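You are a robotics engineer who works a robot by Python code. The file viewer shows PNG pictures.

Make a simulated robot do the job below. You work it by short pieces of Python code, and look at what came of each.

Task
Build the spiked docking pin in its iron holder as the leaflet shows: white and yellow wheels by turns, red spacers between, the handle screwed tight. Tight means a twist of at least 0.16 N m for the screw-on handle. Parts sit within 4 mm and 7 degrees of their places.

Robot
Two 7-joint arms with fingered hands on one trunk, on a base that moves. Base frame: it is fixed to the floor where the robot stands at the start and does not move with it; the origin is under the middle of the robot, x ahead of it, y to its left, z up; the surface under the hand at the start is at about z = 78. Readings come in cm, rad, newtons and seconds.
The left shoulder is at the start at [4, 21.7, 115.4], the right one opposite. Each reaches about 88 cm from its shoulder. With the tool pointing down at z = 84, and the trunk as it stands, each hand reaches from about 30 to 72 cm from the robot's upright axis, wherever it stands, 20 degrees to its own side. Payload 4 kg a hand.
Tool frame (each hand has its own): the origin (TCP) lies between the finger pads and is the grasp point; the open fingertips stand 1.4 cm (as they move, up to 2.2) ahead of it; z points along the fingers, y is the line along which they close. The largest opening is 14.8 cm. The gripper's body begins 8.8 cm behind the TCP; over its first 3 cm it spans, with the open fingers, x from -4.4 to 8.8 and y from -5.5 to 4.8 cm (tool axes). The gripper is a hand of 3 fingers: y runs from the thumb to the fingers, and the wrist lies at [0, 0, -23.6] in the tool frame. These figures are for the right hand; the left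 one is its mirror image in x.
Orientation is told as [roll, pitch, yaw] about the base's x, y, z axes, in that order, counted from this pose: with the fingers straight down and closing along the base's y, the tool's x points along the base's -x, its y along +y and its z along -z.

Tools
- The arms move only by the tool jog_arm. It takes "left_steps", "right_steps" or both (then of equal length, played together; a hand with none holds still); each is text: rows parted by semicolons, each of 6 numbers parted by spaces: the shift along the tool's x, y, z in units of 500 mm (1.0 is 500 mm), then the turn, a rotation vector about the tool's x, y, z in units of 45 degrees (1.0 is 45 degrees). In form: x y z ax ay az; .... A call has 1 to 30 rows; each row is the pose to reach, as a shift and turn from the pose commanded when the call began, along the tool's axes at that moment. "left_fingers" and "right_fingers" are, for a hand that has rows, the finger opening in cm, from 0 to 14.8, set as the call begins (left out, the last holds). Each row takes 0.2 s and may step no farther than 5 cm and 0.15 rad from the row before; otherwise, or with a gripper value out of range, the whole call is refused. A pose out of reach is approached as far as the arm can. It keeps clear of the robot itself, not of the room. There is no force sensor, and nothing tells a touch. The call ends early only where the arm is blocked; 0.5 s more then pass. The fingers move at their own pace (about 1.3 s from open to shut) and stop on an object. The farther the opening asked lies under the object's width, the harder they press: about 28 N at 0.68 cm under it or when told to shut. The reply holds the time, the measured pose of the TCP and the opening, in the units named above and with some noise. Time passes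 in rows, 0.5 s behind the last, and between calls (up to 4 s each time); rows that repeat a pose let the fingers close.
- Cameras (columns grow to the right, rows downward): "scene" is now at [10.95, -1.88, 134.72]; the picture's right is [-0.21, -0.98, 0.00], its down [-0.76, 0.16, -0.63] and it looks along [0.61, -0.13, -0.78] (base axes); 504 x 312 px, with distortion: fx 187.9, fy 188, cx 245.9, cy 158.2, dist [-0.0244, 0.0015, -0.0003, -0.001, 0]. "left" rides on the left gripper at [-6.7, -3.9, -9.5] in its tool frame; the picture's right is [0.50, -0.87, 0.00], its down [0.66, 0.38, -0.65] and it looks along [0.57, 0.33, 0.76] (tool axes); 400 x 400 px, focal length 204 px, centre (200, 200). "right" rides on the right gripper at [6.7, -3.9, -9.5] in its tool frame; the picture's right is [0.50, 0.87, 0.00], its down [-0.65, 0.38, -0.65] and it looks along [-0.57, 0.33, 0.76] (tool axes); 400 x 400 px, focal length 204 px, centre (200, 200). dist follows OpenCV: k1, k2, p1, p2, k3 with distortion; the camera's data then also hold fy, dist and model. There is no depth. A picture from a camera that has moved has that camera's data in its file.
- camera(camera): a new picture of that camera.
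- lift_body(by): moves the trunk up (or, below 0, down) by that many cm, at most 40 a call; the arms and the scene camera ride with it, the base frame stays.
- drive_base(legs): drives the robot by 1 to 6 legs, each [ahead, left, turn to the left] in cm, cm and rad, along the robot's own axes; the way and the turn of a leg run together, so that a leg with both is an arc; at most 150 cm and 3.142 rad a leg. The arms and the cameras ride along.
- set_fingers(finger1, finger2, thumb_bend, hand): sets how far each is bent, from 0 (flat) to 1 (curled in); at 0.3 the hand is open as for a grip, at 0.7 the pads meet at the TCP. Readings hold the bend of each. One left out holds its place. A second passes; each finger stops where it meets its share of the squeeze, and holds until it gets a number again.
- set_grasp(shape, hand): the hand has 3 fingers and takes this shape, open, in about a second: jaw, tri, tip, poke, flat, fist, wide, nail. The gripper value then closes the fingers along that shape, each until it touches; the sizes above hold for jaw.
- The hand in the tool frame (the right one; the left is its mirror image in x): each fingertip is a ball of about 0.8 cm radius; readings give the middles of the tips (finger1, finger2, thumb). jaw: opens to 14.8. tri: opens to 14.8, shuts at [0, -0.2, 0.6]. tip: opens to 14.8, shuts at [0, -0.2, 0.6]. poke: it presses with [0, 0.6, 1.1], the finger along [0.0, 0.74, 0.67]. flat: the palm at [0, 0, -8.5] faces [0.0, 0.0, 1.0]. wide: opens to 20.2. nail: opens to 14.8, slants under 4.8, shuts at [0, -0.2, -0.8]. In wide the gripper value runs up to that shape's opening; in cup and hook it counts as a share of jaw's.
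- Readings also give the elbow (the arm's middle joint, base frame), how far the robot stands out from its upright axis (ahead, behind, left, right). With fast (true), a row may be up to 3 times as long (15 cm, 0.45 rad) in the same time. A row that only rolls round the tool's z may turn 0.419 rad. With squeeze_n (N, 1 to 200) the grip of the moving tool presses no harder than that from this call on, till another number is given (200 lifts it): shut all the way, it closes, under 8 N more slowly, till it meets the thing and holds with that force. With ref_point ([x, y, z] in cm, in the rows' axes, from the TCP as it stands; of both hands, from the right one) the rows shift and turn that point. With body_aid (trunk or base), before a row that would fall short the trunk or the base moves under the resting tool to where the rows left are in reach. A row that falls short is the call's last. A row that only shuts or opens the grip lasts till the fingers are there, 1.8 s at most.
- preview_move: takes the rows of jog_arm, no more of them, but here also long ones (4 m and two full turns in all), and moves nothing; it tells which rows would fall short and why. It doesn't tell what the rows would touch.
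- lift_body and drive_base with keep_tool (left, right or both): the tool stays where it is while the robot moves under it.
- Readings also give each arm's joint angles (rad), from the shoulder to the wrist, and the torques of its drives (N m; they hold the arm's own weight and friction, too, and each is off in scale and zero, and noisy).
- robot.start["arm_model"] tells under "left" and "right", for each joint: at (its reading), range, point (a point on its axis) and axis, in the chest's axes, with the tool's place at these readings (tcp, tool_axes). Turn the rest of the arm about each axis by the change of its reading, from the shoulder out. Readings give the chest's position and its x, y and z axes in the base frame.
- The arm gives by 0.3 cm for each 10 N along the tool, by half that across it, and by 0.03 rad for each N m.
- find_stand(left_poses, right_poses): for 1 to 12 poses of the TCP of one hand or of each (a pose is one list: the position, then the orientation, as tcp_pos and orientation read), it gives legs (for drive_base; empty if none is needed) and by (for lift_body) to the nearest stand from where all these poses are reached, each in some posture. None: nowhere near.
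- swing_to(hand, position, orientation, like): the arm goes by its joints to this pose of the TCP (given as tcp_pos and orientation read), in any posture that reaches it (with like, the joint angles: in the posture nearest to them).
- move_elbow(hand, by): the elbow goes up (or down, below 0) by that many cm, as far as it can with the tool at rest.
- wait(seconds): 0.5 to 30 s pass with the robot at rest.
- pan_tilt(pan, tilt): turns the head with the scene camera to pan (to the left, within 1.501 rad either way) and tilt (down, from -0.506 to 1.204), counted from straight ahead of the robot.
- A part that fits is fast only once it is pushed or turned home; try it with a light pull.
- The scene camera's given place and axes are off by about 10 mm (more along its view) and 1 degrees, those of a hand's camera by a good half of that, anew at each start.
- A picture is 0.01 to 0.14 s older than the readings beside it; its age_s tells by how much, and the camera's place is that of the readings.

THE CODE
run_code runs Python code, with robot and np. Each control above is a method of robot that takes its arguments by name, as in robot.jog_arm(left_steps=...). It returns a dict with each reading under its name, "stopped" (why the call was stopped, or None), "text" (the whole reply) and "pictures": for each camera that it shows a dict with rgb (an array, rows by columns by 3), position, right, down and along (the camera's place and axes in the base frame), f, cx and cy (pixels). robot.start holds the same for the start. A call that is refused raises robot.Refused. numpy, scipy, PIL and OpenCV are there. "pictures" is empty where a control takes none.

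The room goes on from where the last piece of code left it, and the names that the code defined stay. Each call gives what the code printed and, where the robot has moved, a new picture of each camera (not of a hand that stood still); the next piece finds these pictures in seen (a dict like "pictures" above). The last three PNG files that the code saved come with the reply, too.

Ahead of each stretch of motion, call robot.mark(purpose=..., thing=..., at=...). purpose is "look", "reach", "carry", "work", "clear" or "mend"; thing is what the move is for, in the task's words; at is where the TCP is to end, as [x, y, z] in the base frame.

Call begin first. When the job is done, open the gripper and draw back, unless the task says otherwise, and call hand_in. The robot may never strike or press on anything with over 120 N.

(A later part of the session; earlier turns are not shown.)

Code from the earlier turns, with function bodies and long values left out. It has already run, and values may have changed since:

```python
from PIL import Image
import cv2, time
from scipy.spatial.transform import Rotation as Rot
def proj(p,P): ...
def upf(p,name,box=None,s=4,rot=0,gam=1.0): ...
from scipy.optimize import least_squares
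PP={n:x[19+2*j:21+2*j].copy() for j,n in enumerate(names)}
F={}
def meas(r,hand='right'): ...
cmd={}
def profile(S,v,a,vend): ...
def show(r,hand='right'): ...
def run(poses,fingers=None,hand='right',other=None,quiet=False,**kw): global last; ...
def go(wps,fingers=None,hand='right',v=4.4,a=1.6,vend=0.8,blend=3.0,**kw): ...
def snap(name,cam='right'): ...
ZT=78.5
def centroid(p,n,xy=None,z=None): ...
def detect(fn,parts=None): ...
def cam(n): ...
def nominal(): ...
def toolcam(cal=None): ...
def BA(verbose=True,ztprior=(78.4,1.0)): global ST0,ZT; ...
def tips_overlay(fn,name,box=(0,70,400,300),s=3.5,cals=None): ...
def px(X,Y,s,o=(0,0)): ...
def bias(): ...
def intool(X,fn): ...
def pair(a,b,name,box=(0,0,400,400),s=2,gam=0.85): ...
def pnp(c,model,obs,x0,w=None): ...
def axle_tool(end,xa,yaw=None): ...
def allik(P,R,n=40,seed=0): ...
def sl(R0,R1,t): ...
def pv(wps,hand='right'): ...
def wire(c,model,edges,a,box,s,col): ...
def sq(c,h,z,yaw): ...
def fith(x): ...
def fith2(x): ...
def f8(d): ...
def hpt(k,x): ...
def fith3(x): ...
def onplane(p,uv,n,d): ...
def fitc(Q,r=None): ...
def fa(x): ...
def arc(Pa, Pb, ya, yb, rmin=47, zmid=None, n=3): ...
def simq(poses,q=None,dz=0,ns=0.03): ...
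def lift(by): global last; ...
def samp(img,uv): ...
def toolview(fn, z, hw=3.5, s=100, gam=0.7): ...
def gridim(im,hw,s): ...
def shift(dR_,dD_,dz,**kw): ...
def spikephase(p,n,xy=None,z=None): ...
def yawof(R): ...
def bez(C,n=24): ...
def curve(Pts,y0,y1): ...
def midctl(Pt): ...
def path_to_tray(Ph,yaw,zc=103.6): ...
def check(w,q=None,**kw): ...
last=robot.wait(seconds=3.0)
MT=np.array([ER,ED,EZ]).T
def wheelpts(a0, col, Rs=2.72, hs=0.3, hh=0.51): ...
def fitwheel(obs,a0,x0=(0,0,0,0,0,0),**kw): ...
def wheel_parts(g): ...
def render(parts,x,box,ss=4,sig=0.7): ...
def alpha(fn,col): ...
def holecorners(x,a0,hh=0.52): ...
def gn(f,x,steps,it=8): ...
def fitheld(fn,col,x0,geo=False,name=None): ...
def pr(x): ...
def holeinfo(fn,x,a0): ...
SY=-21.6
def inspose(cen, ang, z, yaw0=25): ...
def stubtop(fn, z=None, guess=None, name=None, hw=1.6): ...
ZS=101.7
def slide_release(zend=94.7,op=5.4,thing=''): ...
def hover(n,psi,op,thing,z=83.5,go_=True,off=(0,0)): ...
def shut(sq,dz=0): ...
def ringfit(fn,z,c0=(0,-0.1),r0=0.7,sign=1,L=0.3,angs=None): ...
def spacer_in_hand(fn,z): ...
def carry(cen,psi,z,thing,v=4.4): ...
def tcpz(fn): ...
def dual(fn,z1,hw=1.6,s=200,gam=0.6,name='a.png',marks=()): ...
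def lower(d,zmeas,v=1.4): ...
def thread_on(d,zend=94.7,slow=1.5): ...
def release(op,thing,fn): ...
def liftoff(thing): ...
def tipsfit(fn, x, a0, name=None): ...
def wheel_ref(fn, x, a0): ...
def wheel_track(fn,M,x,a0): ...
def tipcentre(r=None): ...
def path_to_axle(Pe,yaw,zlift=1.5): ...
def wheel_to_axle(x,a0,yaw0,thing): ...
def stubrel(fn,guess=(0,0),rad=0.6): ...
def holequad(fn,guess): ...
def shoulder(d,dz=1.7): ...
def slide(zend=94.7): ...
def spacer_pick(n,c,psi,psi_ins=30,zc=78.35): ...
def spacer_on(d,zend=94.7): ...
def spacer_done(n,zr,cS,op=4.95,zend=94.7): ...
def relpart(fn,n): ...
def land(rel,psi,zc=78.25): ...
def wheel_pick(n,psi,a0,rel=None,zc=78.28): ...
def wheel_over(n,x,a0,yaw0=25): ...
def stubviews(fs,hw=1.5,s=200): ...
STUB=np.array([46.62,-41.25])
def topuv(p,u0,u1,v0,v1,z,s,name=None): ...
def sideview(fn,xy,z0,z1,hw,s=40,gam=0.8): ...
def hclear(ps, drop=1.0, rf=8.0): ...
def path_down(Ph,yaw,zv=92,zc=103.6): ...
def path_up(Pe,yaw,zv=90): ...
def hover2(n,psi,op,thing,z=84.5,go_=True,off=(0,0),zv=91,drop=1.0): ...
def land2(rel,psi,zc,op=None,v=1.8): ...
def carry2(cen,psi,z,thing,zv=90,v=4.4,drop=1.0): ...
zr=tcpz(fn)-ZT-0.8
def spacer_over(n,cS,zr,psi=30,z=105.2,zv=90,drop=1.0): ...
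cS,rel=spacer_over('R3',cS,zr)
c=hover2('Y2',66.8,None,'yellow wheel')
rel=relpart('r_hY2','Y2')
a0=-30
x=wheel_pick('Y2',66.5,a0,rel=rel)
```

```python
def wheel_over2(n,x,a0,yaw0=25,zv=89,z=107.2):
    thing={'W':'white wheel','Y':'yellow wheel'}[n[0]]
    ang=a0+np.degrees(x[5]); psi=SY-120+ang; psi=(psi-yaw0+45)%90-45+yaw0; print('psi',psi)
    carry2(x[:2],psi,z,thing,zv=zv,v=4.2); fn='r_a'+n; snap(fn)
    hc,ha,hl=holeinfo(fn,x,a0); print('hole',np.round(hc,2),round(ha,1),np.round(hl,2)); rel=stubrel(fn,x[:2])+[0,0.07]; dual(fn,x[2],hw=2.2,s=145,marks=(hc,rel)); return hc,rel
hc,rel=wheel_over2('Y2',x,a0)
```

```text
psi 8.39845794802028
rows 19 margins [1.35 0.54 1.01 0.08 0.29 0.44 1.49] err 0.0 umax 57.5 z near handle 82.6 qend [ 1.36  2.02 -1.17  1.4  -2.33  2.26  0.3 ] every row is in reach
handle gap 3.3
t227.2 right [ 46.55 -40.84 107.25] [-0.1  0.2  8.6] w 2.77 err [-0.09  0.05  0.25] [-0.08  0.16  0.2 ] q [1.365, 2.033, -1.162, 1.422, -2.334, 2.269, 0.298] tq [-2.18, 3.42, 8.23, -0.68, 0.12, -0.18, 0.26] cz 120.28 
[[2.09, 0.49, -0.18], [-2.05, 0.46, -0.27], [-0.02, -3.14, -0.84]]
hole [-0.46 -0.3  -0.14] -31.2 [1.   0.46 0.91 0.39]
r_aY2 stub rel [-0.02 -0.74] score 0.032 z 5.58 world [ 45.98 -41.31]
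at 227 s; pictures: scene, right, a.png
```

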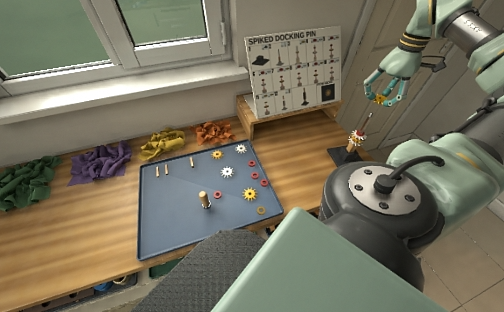

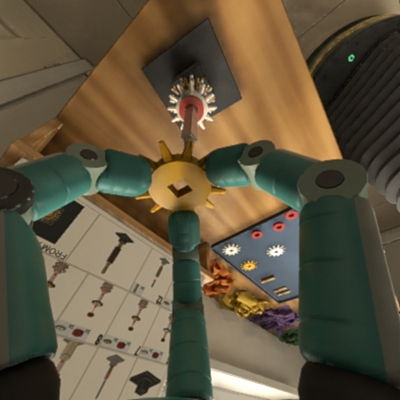

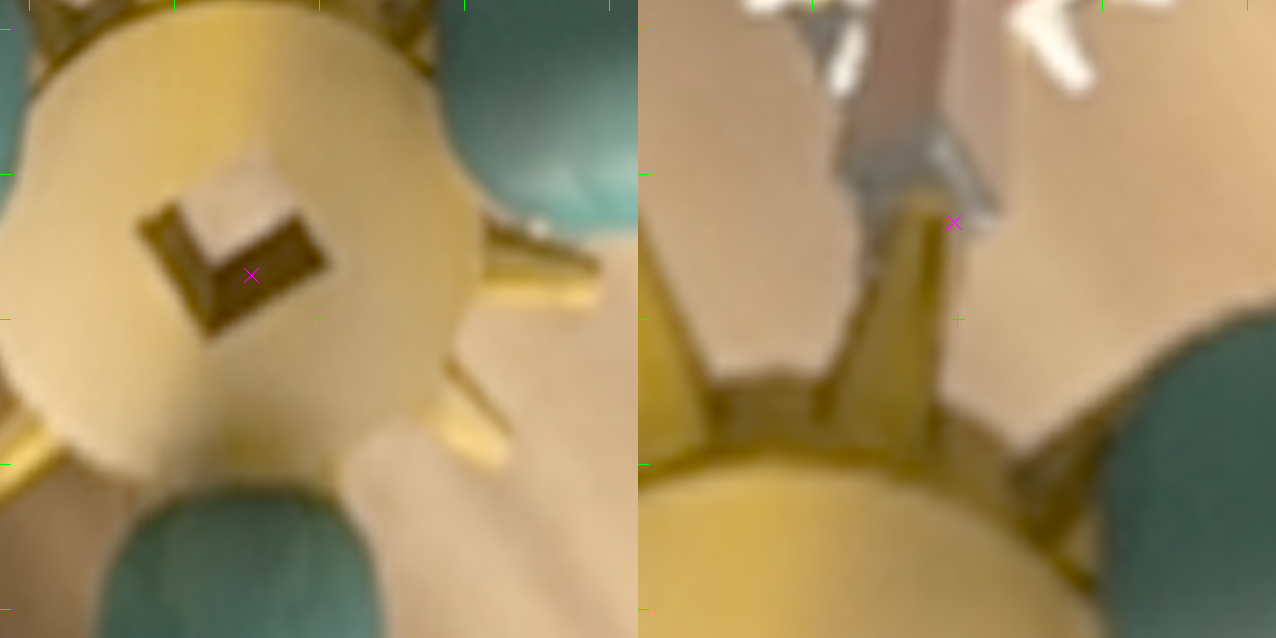

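```python
snap('r_a2Y2'); pair('r_uY2','r_a2Y2','a.png',(125,120,245,230),6,gam=0.8)
```

```text
at 227 s; pictures: a.png
```

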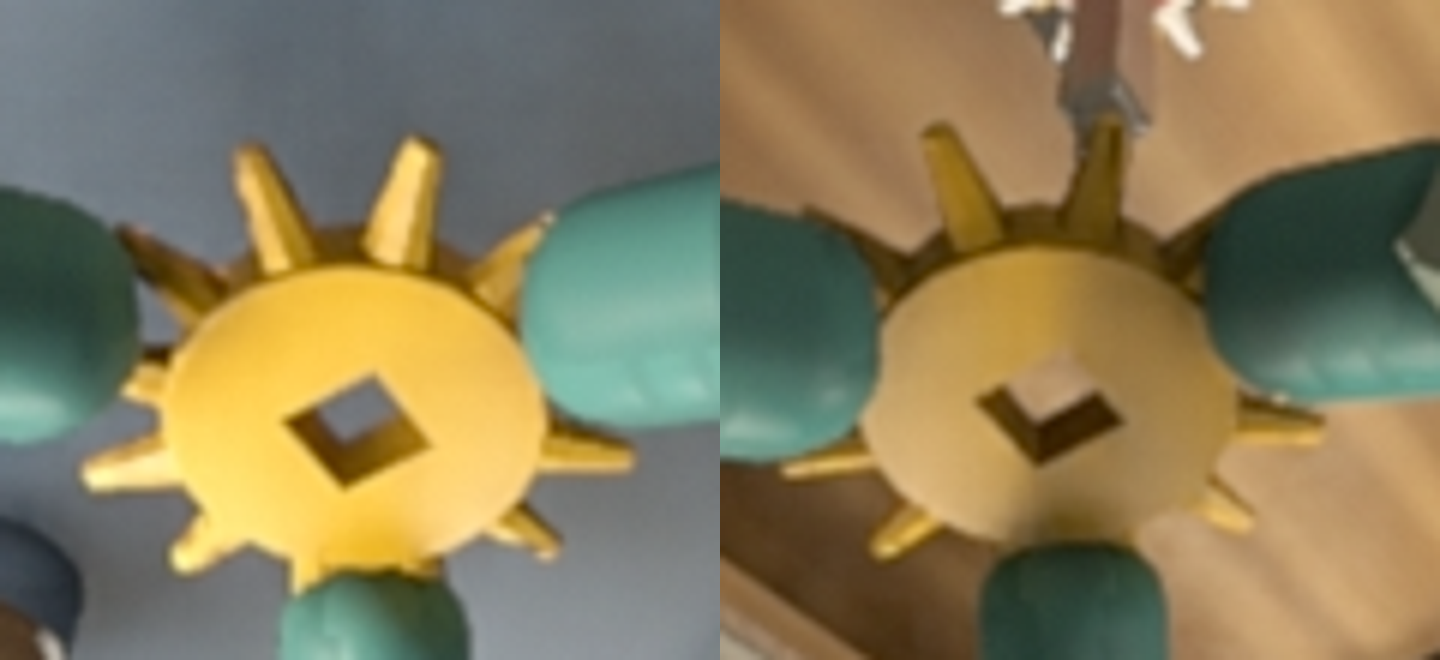

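```python
def manual_track(x,A,B,s=6,o=(125,120),ns=6):
    tc=toolcam(); Rm=Rot.from_rotvec(x[3:6]).as_matrix(); n=MT@Rm[:,2]; M=[]
    for i,(X,Y) in enumerate(A):
        dz=0.33 if i<ns else 0
        M.append(Rm.T@(MT.T@onplane(tc,px(X,Y,s,o),n,n@(MT@x[:3])+dz)-x[:3]))
    M=np.array(M); uv=np.array([px(X,Y,s,o) for X,Y in B])
    f=lambda y:(proj(tc,(M@Rot.from_rotvec(y[3:]).as_matrix().T+y[:3])@MT.T)-uv).ravel()/0.4
    r=least_squares(f,x,loss='soft_l1'); sd=np.sqrt(np.diag(np.linalg.inv(r.jac.T@r.jac))); print(pr(r.x),'sd',pr(sd),'rms',np.sqrt(np.mean(r.fun**2))*0.4); print(np.round(M,2)); return r.x
A=[(250,145),(420,138),(635,460),(555,548),(178,565),(83,478),(283,422),(375,372),(432,442),(346,492)]
B=[(X-720,Y) for X,Y in [(935,125),(1108,115),(1325,425),(1250,522),(877,548),(783,472),(975,402),(1066,350),(1127,421),(1040,468)]]
x3=manual_track(x,A,B); print(tipcentre())
P,R=meas(last); print('stub expected',np.round(MT.T@R.T@(np.r_[STUB,ZS]-P),2))
stubviews(['r_aY2','r_a2Y2'],hw=2,s=160)
```

```text
[-0.61 -0.33  0.1 ] [ 2.2 -4.7 -0.6] sd [0.01 0.04 0.06] [0.9 0.8 0.3] rms 0.4258942638356512
[[-0.7  -2.77  0.33]
 [ 0.66 -2.79  0.33]
 [ 2.72  0.73  0.33]
 [ 1.97  1.94  0.33]
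 [-2.02  1.97  0.33]
 [-2.75  0.7   0.33]
 [-0.68 -0.18 -0.  ]
 [ 0.2  -0.72 -0.  ]
 [ 0.69  0.12 -0.  ]
 [-0.16  0.72 -0.  ]]
[-0.63 -0.37 -0.43]
stub expected [-0.37 -0.18  5.55]
at 227 s; pictures: a.png
```

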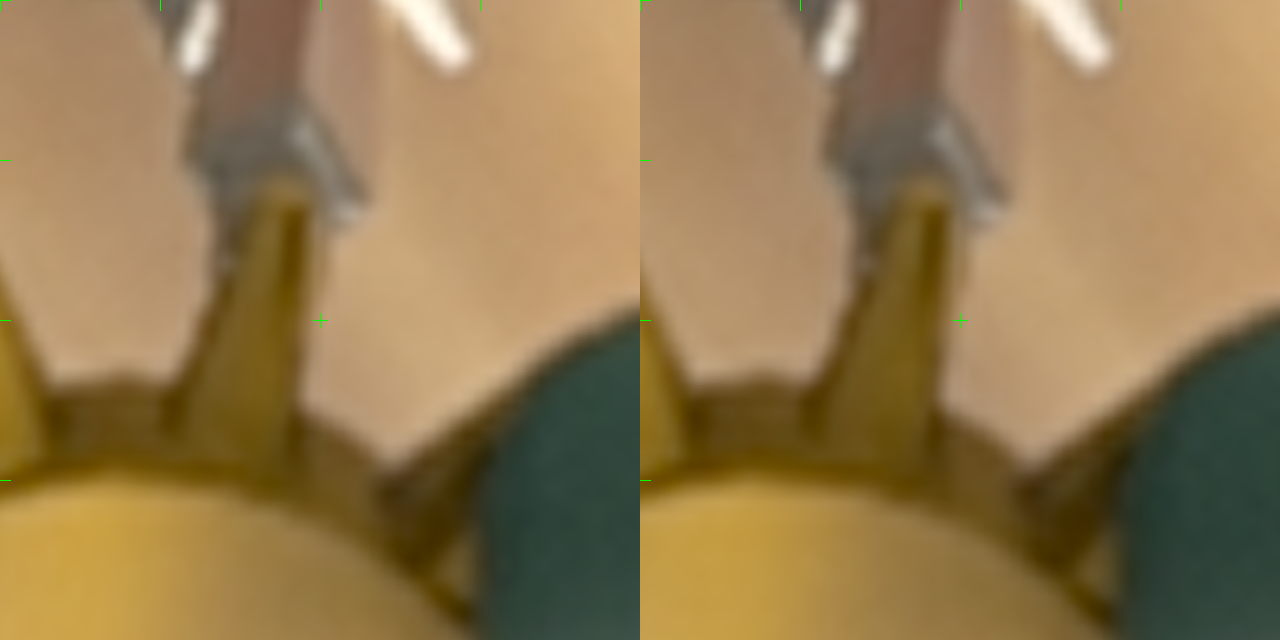

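```python
def level_lower(x,stub,zbot,v=1.4,frac=1.0):
    # level the held wheel and bring the underside of its hole over the stub, at height zbot
    P0,R0=cmd['right']; Rw=Rot.from_rotvec(MT@np.r_[x[3:5]*frac,0]).as_matrix(); Rn=R0@Rw.T
    b=MT@(x[:3]+0.7*Rot.from_rotvec(x[3:6]).as_matrix()[:,2]); S=P0+R0@MT@np.r_[stub[:2],0]
    Pn=np.r_[S[:2],zbot-0.2]-Rn@b
    go([(np.r_[Pn[:2],P0[2]-0.45*(P0[2]-Pn[2])],Rn),(Pn,None)],v=v,a=0.6,vend=0.3,blend=0.8); print(last['right_fingertips'])
level_lower(x3,[-0.33,-0.24],101.8)
snap('r_bY2'); dual('r_bY2',x3[2]); upf(F['r_bY2'],'b.png',(125,120,245,230),6,gam=0.8); print(tipcentre(),tcpz('r_bY2'))
```

```text
t228.9 right [ 46.56 -40.45 102.76] [5.  0.2 8.2] w 2.78 err [0.02 0.18 0.3 ] [-0.11 -0.26 -0.22] q [1.489, 2.012, -1.346, 1.368, -2.271, 2.208, 0.298] tq [-0.75, 1.75, 7.57, 0.05, 0.12, -0.18, 0.3] cz 120.26 
[[2.09, 0.49, -0.18], [-2.05, 0.46, -0.27], [-0.02, -3.14, -0.84]]
[-0.63 -0.37 -0.43] 102.68943101129754
at 229 s; pictures: scene, right, a.png, b.png
```

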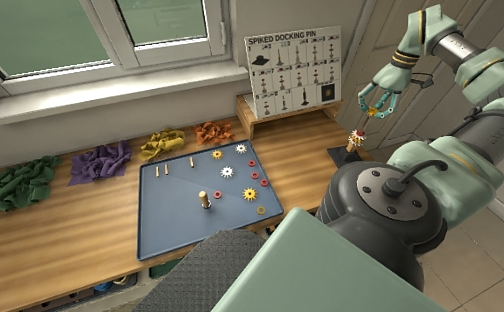

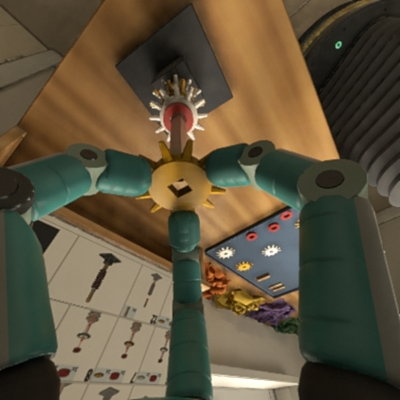

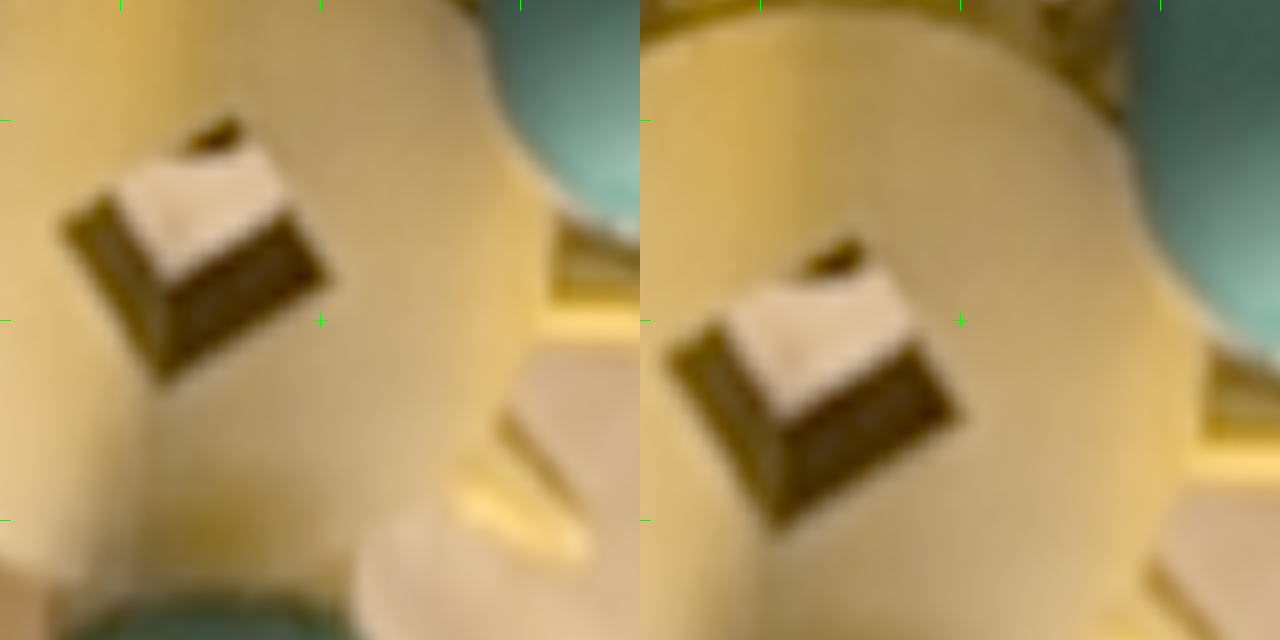

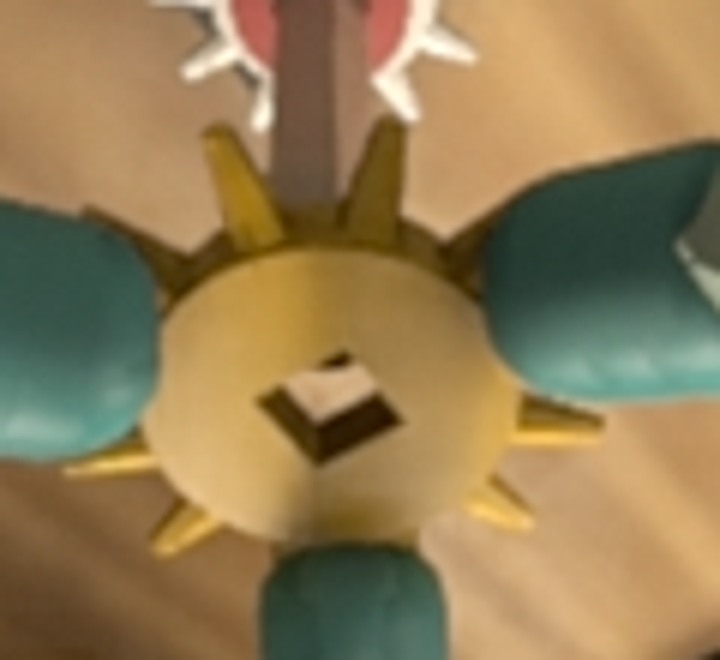

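```python
def thread2(d,dz,st=0.3):
    P0,R0_=cmd['right']; Pn=shift(d[0],d[1],0); Pn[2]=P0[2]; n=int(round(dz/st))
    run([(Pn+[0,0,-z],R0_) for z in np.linspace(0,dz,n+1)[(0 if np.linalg.norm(d)>0.08 else 1):]]); print(last['right_fingertips'])
thread2([0,-0.12],2.2)
snap('r_cY2'); pair('r_bY2','r_cY2','a.png',(125,120,245,240),5.5,gam=0.8); print(tipcentre())
```

```text
t230.9 right [ 46.42 -40.71 100.27] [5.  0.1 8.3] w 2.78 err [-0.02 -0.    0.01] [-0.09 -0.37 -0.11] q [1.546, 2.019, -1.438, 1.375, -2.244, 2.136, 0.335] tq [-1.45, 0.7, 7.87, -0.84, 0.09, -0.22, 0.3] cz 120.26 
[[2.09, 0.49, -0.18], [-2.05, 0.46, -0.27], [-0.02, -3.14, -0.84]]
[-0.63 -0.37 -0.43]
at 231 s; pictures: scene, right, a.png
```

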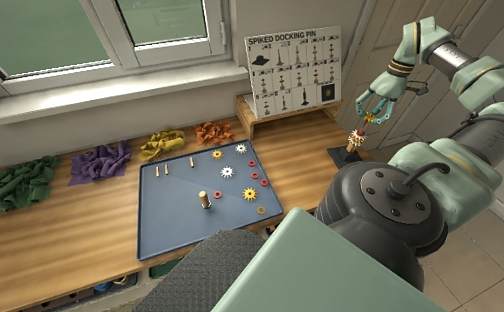

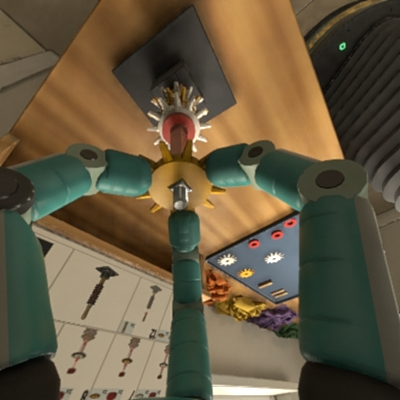

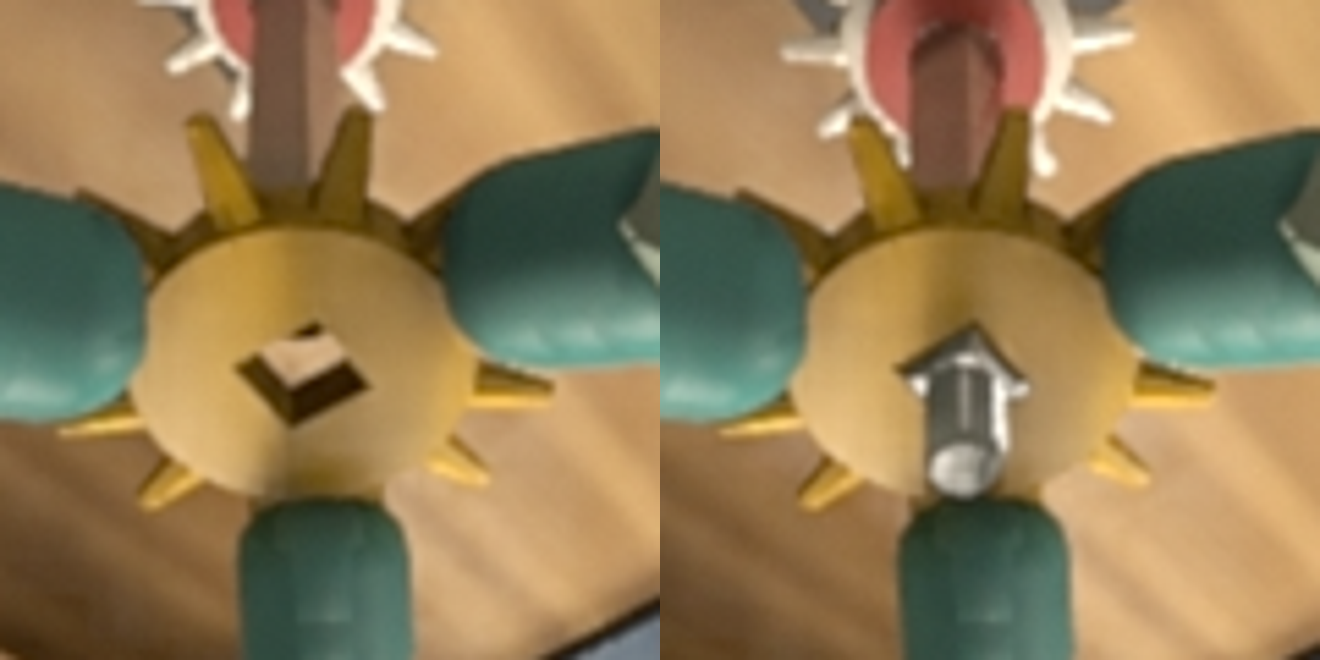

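```python
slide(94.7); release(6.5,'yellow wheel','r_fY2'); upf(F['r_fY2'],'a.png',(90,40,290,340),3,gam=0.8)
```

```text
t232.6 right [ 46.53 -40.66  95.05] [5.2 0.2 8.4] w 2.78 err [0.09 0.05 0.35] [ 0.05 -0.18 -0.05] q [1.714, 2.023, -1.676, 1.375, -2.22, 1.995, 0.407] tq [-1.66, -3.08, 8.0, -0.72, 0.16, -0.21, 0.33] cz 120.54 
[[2.09, 0.49, -0.18], [-2.05, 0.46, -0.27], [-0.02, -3.14, -0.84]]
opening 6.39
at 234 s; pictures: scene, right, a.png
```

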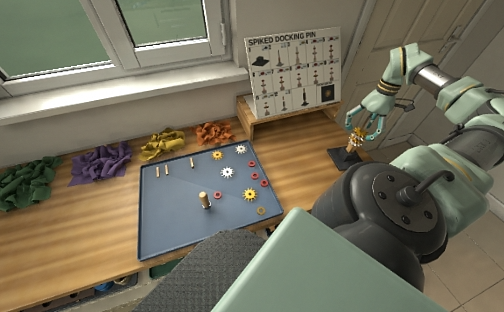

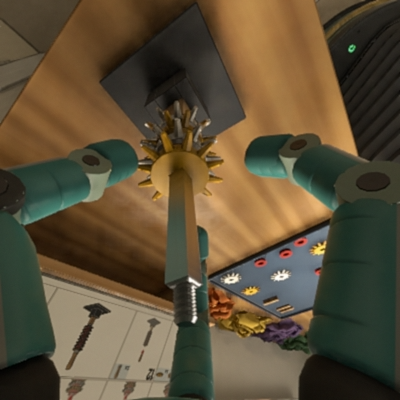

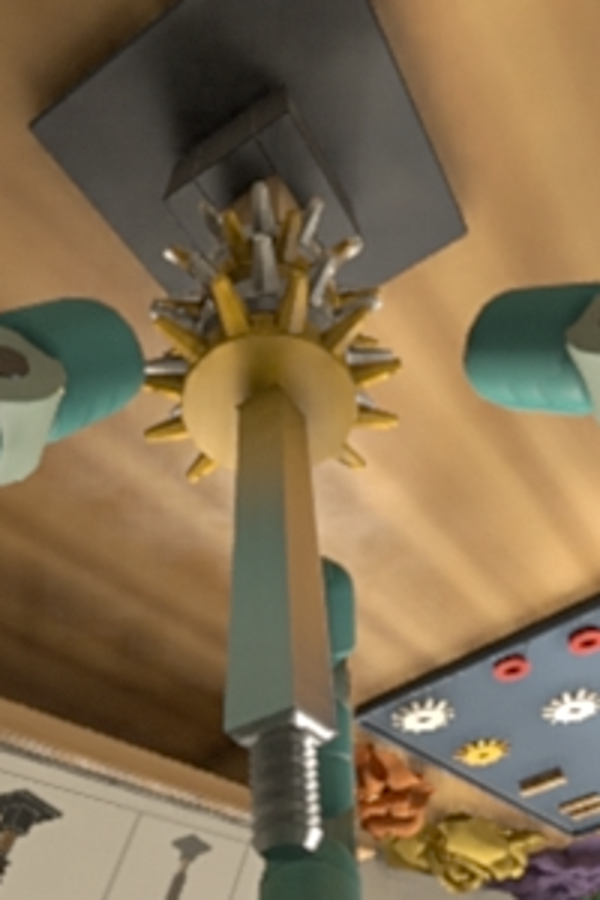

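```python
def stackview(fn,zs,name='a.png',box=(120,70,250,230),s=6,xy=None,r=1.8):
    p=cam(fn); a=np.array(upf(F[fn],name,box,s,gam=0.8)); xy=STUB if xy is None else xy
    for z,col in zip(zs,[(255,0,255),(0,255,255),(0,255,0),(255,0,0)]):
        an=np.linspace(0,6.283,48); uv=proj(p,np.c_[xy[0]+r*np.cos(an),xy[1]+r*np.sin(an),np.full(48,z)])
        for u in uv: cv2.circle(a,(int((u[0]+0.5-box[0])*s),int((u[1]+0.5-box[1])*s)),1,col,-1)
    return a
Image.fromarray(np.hstack([stackview('r_fY2',[93.5,94.0]),stackview('r_gW2',[92.0,92.5])])).save('a.png')
```

```text
at 234 s; pictures: a.png
```

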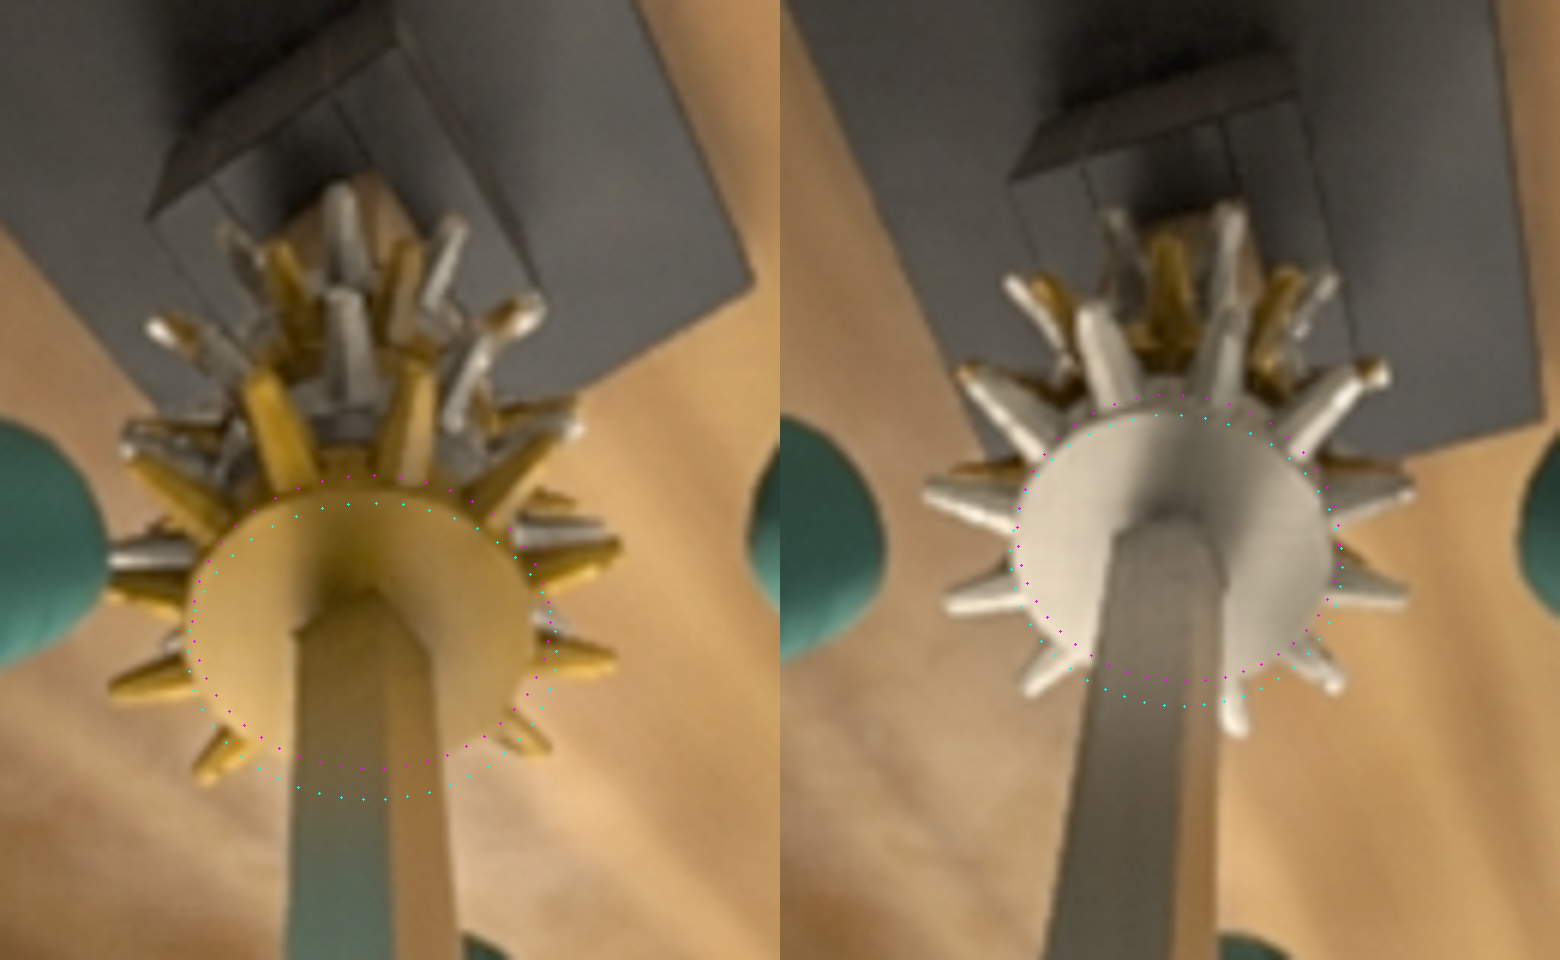

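```python
def grasp(shape):
    global last
    last=robot.set_grasp(shape=shape,hand='right'); show(last); print(last['right_fingertips'])
grasp('jaw')
c=hover2('R4',20,3.8,'red spacer',z=85.5,zv=92,drop=2.0); rel=relpart('r_hR4','R4')
```

```text
t234.6 right [ 46.53 -40.67  95.05] [5.2 0.3 8.3] w 14.26 err [0.09 0.04 0.35] [ 0.1  -0.11 -0.17] q [1.716, 2.023, -1.676, 1.375, -2.22, 1.995, 0.407] tq [-1.93, -2.94, 7.95, -0.41, 0.16, -0.16, 0.28] cz 120.54 
[[7.1, 4.13, 0.6], [-7.08, 4.06, 0.59], [0.0, -8.12, 0.65]]
rows 21 margins [1.28 0.54 0.92 0.31 0.4  0.58 0.91] err 0.0 umax 58.9 z near handle 85.5 qend [ 1.16  0.93 -1.45  2.11 -2.46  1.84  2.09] every row is in reach
handle gap 1.95
t240.0 right [59.98 13.44 85.61] [-0.3  0.  19.8] w 3.95 err [0.09 0.08 0.11] [-0.27 -0.1  -0.23] q [1.196, 0.939, -1.477, 2.136, -2.454, 1.833, 2.128] tq [18.34, 2.55, 7.72, 0.78, 0.04, -0.23, 0.18] cz 120.48 
[[2.41, 1.45, 0.61], [-2.32, 1.45, 0.6], [0.01, -2.69, 0.59]]
R4 [59.89347115 13.35691779] (array([59.91883294, 13.41319492]), np.float64(78.94773619627087), np.float64(1.4825416567837393))
R4 rel [-0.02 -0.04] via world [-0.06 -0.03]
at 240 s; pictures: scene, right, a.png
```

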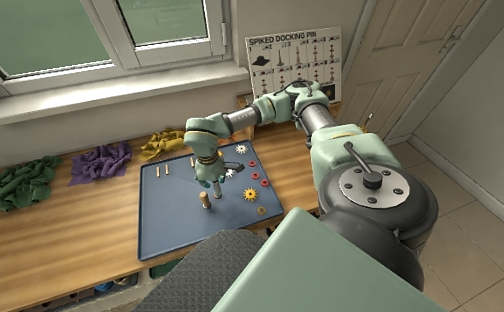

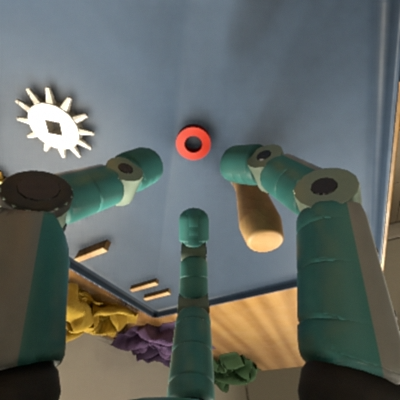

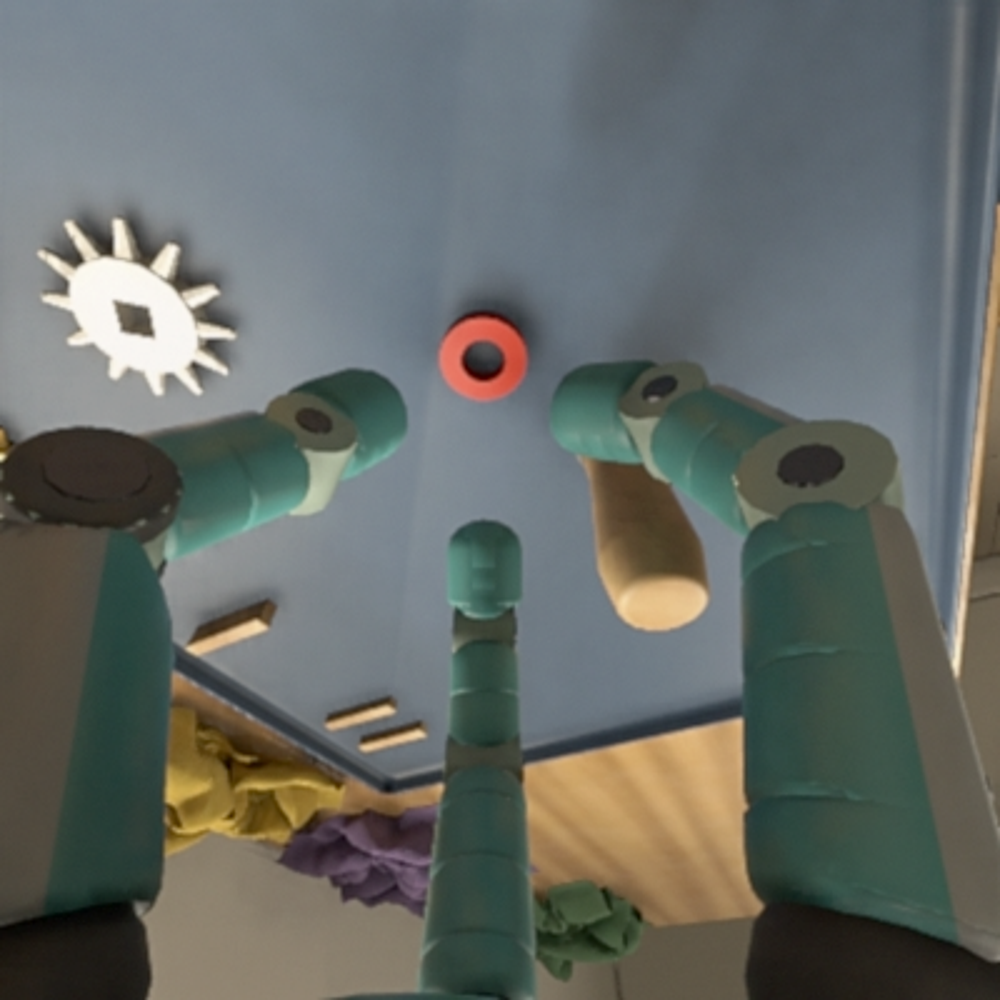

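```python
land2(rel,20,79.72)
assert last['right_tcp_pos'][2]<80.2
shut(3); fn='r_gR4'; snap(fn); zr=tcpz(fn)-ZT-0.8; print(zr); cS,r2=spacer_in_hand(fn,zr); upf(F[fn],'a.png',(90,110,310,280),5,gam=0.8)
```

```text
t241.7 right [59.93 13.39 79.91] [-0.3  0.  19.8] w 3.96 err [0.05 0.08 0.19] [-0.27 -0.1  -0.23] q [1.072, 0.913, -1.496, 2.053, -2.524, 1.721, 2.142] tq [17.48, 3.51, 7.66, 1.51, -0.01, -0.18, 0.25] cz 120.48 
[[2.41, 1.45, 0.61], [-2.32, 1.45, 0.6], [0.01, -2.69, 0.59]]
ball heights [0.8, 0.81, 0.82]
t242.8 right [59.99 13.46 79.97] [-0.3 -0.1 19.8] w 2.44 err [0.11 0.15 0.25] [-0.28 -0.22 -0.18] q [1.072, 0.911, -1.496, 2.053, -2.524, 1.721, 2.143] tq [16.59, 2.3, 6.41, 1.31, 0.05, -0.13, 0.35] cz 120.48 
[[1.7, 0.96, 0.59], [-1.74, 1.02, 0.58], [0.06, -2.0, 0.59]]
ball heights [0.88, 0.89, 0.88]
0.667193667380144
r_gR4 hole [ 0.07 -0.14] 0.71 0.009 outer [ 0.08 -0.14] 1.4 0.022
at 243 s; pictures: scene, right, a.png
```

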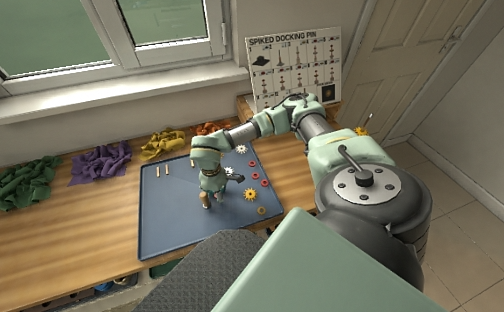

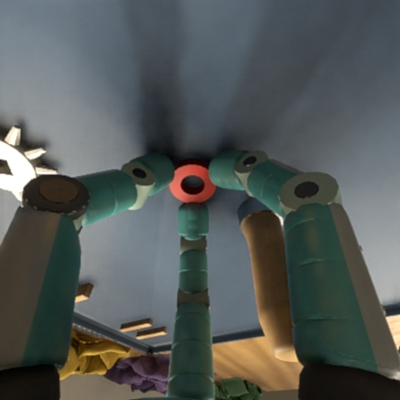

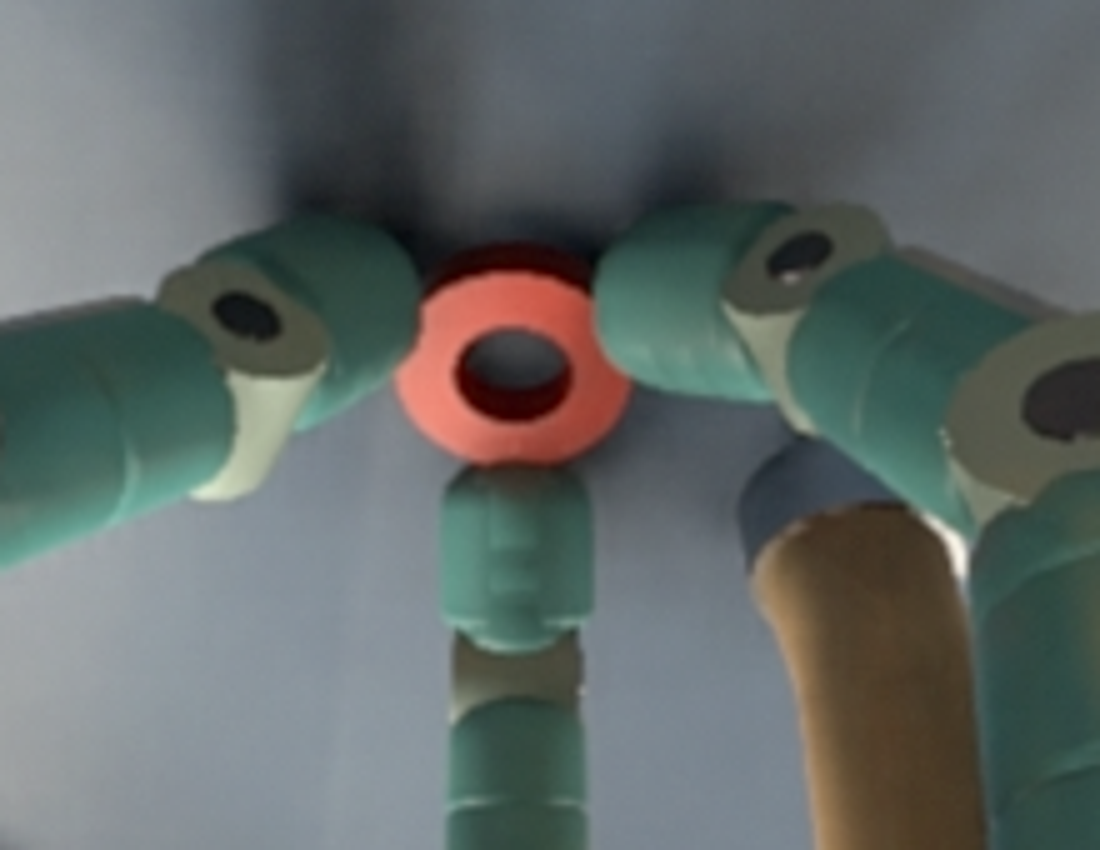

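```python
cS,rel=spacer_over('R4',cS,zr,psi=30,z=106.6,zv=91,drop=2.0)
```

```text
rows 20 margins [1.23 0.56 1.07 0.31 0.36 0.38 0.88] err 0.0 umax 59.2 z near handle 80.8 qend [ 1.42  2.01 -1.22  1.39 -2.37  2.26 -0.09] every row is in reach
handle gap 1.39
t247.7 right [ 46.78 -41.18 106.6 ] [-0.2  0.2 29.7] w 2.56 err [-0.02  0.05  0.2 ] [-0.23  0.06 -0.26] q [1.337, 2.032, -1.173, 1.405, -2.286, 2.215, -0.051] tq [-2.85, 4.16, 8.0, -0.5, -0.04, -0.19, 0.35] cz 120.26 
[[1.74, 1.02, 0.58], [-1.73, 0.97, 0.49], [-0.01, -1.98, 0.49]]
r_aR4 hole [ 0.07 -0.22] 0.788 0.02 outer [ 0.04 -0.24] 1.297 0.012
r_aR4 stub rel [ 0.07 -0.3 ] score 0.165 z 4.89 world [ 46.56 -41.4 ]
at 248 s; pictures: scene, right, a.png
```

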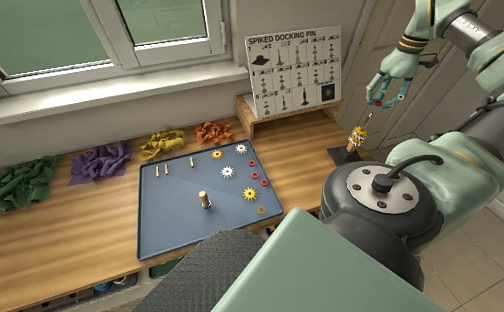

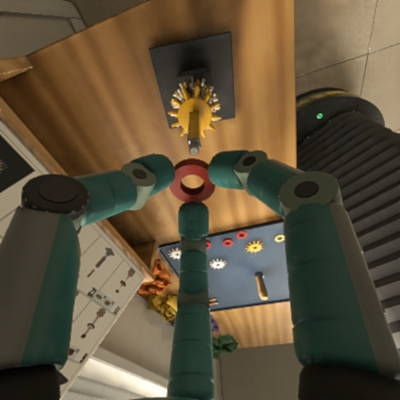

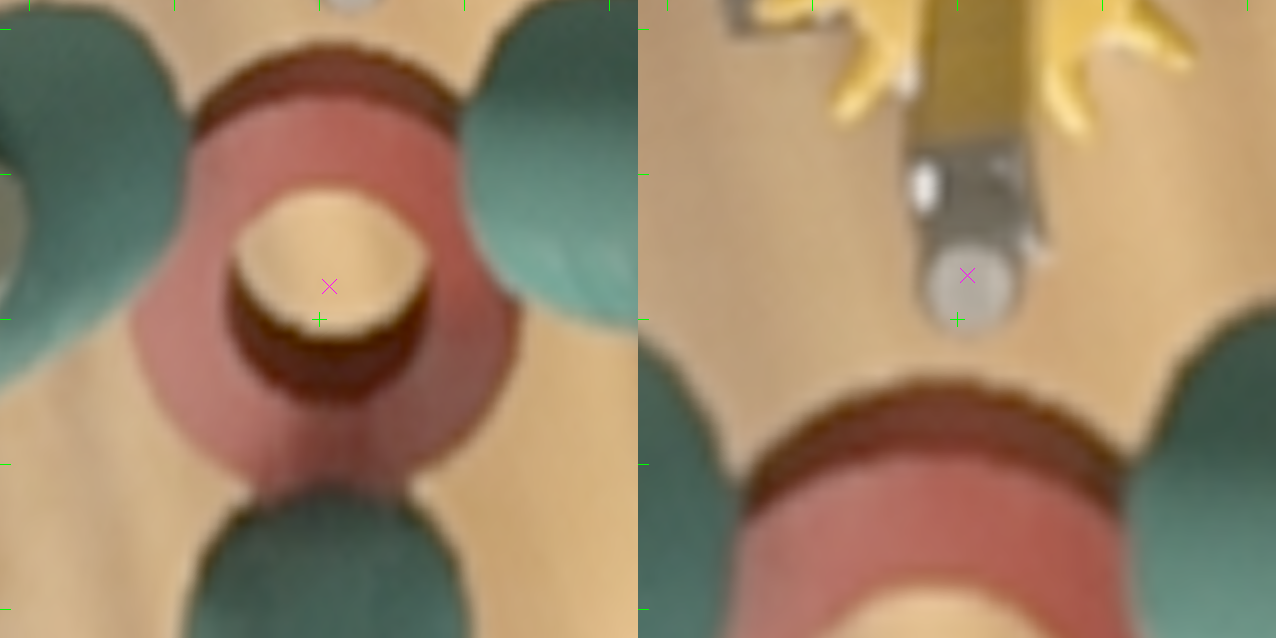

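```python
def spacer_on2(d,zend,off=0.0):
    P0,R0_=cmd['right']; Pn=shift(d[0],d[1],0); z0=P0[2]
    zs=[z0-0.5,z0-1.5,z0-2.7,z0-3.7]+[z+off for z in (100.85,100.5,100.15,99.8)]; zs=[z for z in zs if z>zend+0.1]
    if zs[-1]-zend>0.45: zs+=list(zs[-1]-profile(zs[-1]-zend,1.3,0.6,0.4))
    else: zs.append(zend)
    fr=[0.5,0.9]+[1]*30
    run([(np.r_[P0[:2]+(Pn-P0)[:2]*f,z],R0_) for z,f in zip(zs,fr)]); print(last['right_fingertips'])
def spacer_done2(n,zr,cS,zend,shape=None,op=None):
    fn='r_d'+n; snap(fn); c2,r2=spacer_in_hand(fn,zr); a=np.array(upf(F[fn],'b.png',(100,40,290,330),3,gam=0.7))
    assert abs(last['right_tcp_pos'][2]-zend-0.2)<0.3 and last['right_gripper_width']>2.1 and np.linalg.norm(c2-cS)<0.25
    if shape:
        P0=cmd['right'][0]; robot.mark(purpose='clear',thing='red spacer',at=[float(P0[0]),float(P0[1]),104.]); grasp(shape); snap('r_f'+n)
    else: release(op,'red spacer','r_f'+n)
    b=np.array(upf(F['r_f'+n],'b.png',(100,40,290,330),3,gam=0.7)); Image.fromarray(np.hstack([a,b])).save('b.png')
spacer_on2([0.02,-0.05],95.9,1.4); spacer_done2('R4',zr,cS,95.9,shape='nail')
```

```text
t251.7 right [ 46.78 -41.32  96.12] [-0.2  0.3 29.7] w 2.68 err [ 0.02 -0.05  0.22] [-0.29  0.16 -0.26] q [1.623, 2.04, -1.59, 1.454, -2.236, 1.946, 0.115] tq [-2.99, -0.67, 8.73, -0.38, 0.01, -0.11, 0.27] cz 119.96 
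[[1.7, 1.04, 0.5], [-1.68, 1.1, 0.61], [-0.01, -1.98, 0.49]]
r_dR4 hole [ 0.05 -0.06] 0.718 0.019 outer [ 0.09 -0.01] 1.454 0.025
t252.6 right [ 46.76 -41.33  96.13] [-0.2  0.3 29.7] w 13.87 err [ 0.   -0.06  0.23] [-0.29  0.16 -0.26] q [1.623, 2.04, -1.59, 1.454, -2.236, 1.948, 0.113] tq [-2.4, -1.45, 8.48, -0.49, 0.05, -0.23, 0.25] cz 119.96 
[[6.8, 3.88, 0.7], [-6.96, 3.95, 0.65], [-0.06, -7.96, 0.71]]
at 253 s; pictures: scene, right, b.png
```

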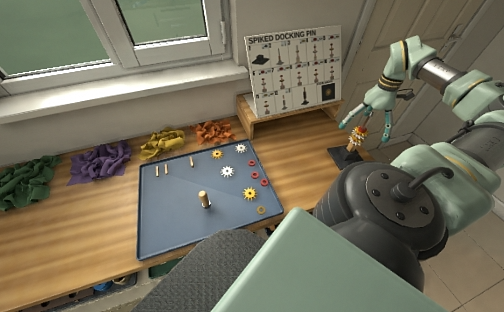

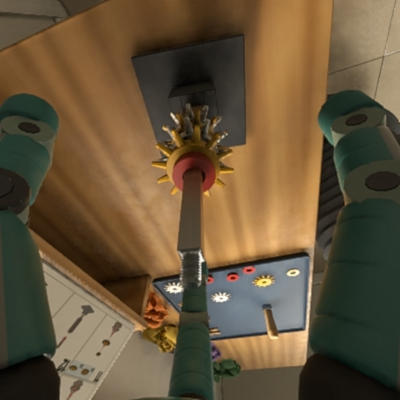

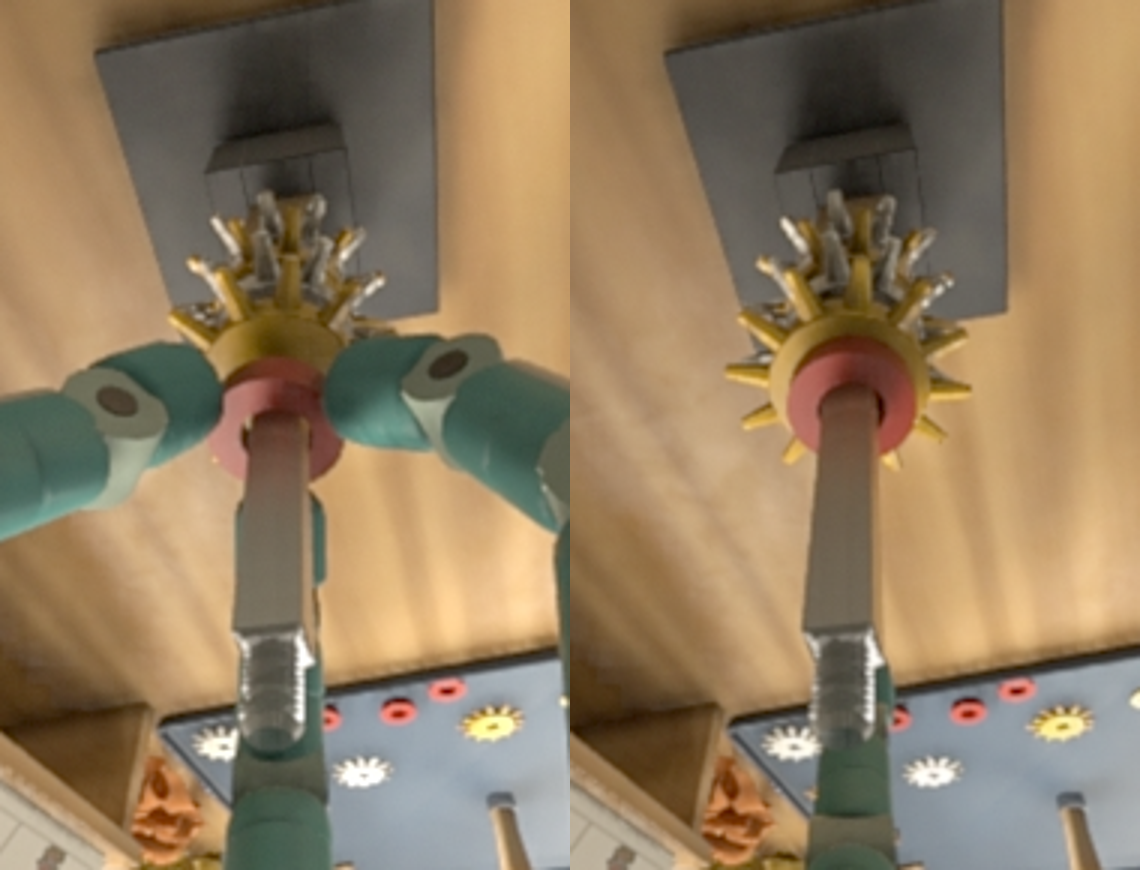

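```python
c=hover2('W3',82.2,4.95,'white wheel',zv=88); rel=relpart('r_hW3','W3'); print(spikephase(cam('r_hW3'),'W3',c[0]))
for n in ('W4','Y4','R5','R6','R7','Y3'):
    cc=centroid(cam('r_hW3'),n); print(n,PP[n],cc)
```

```text
rows 19 margins [1.37 0.54 1.   0.53 0.48 0.64 2.36] err 0.0 umax 63.4 z near handle None qend [ 1.11  1.05 -1.33  1.84 -2.39  1.78  0.64] every row is in reach
handle gap 5.62
t257.2 right [67.16  5.44 84.67] [ 0.2 -0.1 82.1] w 4.99 err [-0.    0.12  0.17] [ 0.14  0.21 -0.09] q [1.157, 1.065, -1.398, 1.862, -2.349, 1.735, 0.684] tq [18.02, 4.12, 8.5, 0.98, 0.0, -0.23, 0.33] cz 120.26 
[[2.69, 1.62, -0.74], [-2.8, 1.63, -0.68], [0.05, -3.35, -0.65]]
W3 [67.16278475  5.32142465] (array([67.0317023 ,  5.32045959]), np.float64(78.84773619627086), np.float64(2.5202923994643047))
W3 rel [-0.16  0.03] via world [-0.13 -0.12]
(np.float64(6.932632157741982), np.float64(0.036161073341491844))
W4 [75.0892493  -5.88222121] None
Y4 [77.65332676  4.68808305] None
R5 [54.93790597 -4.03903449] None
R6 [59.65136204 -2.93103416] (array([59.58979332, -3.03764891]), np.float64(78.94773619627087), np.float64(1.5561306047832835))
R7 [65.41016029 -5.22121401] None
Y3 [53.82268321  3.10392574] None
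at 257 s; pictures: scene, right, a.png
```

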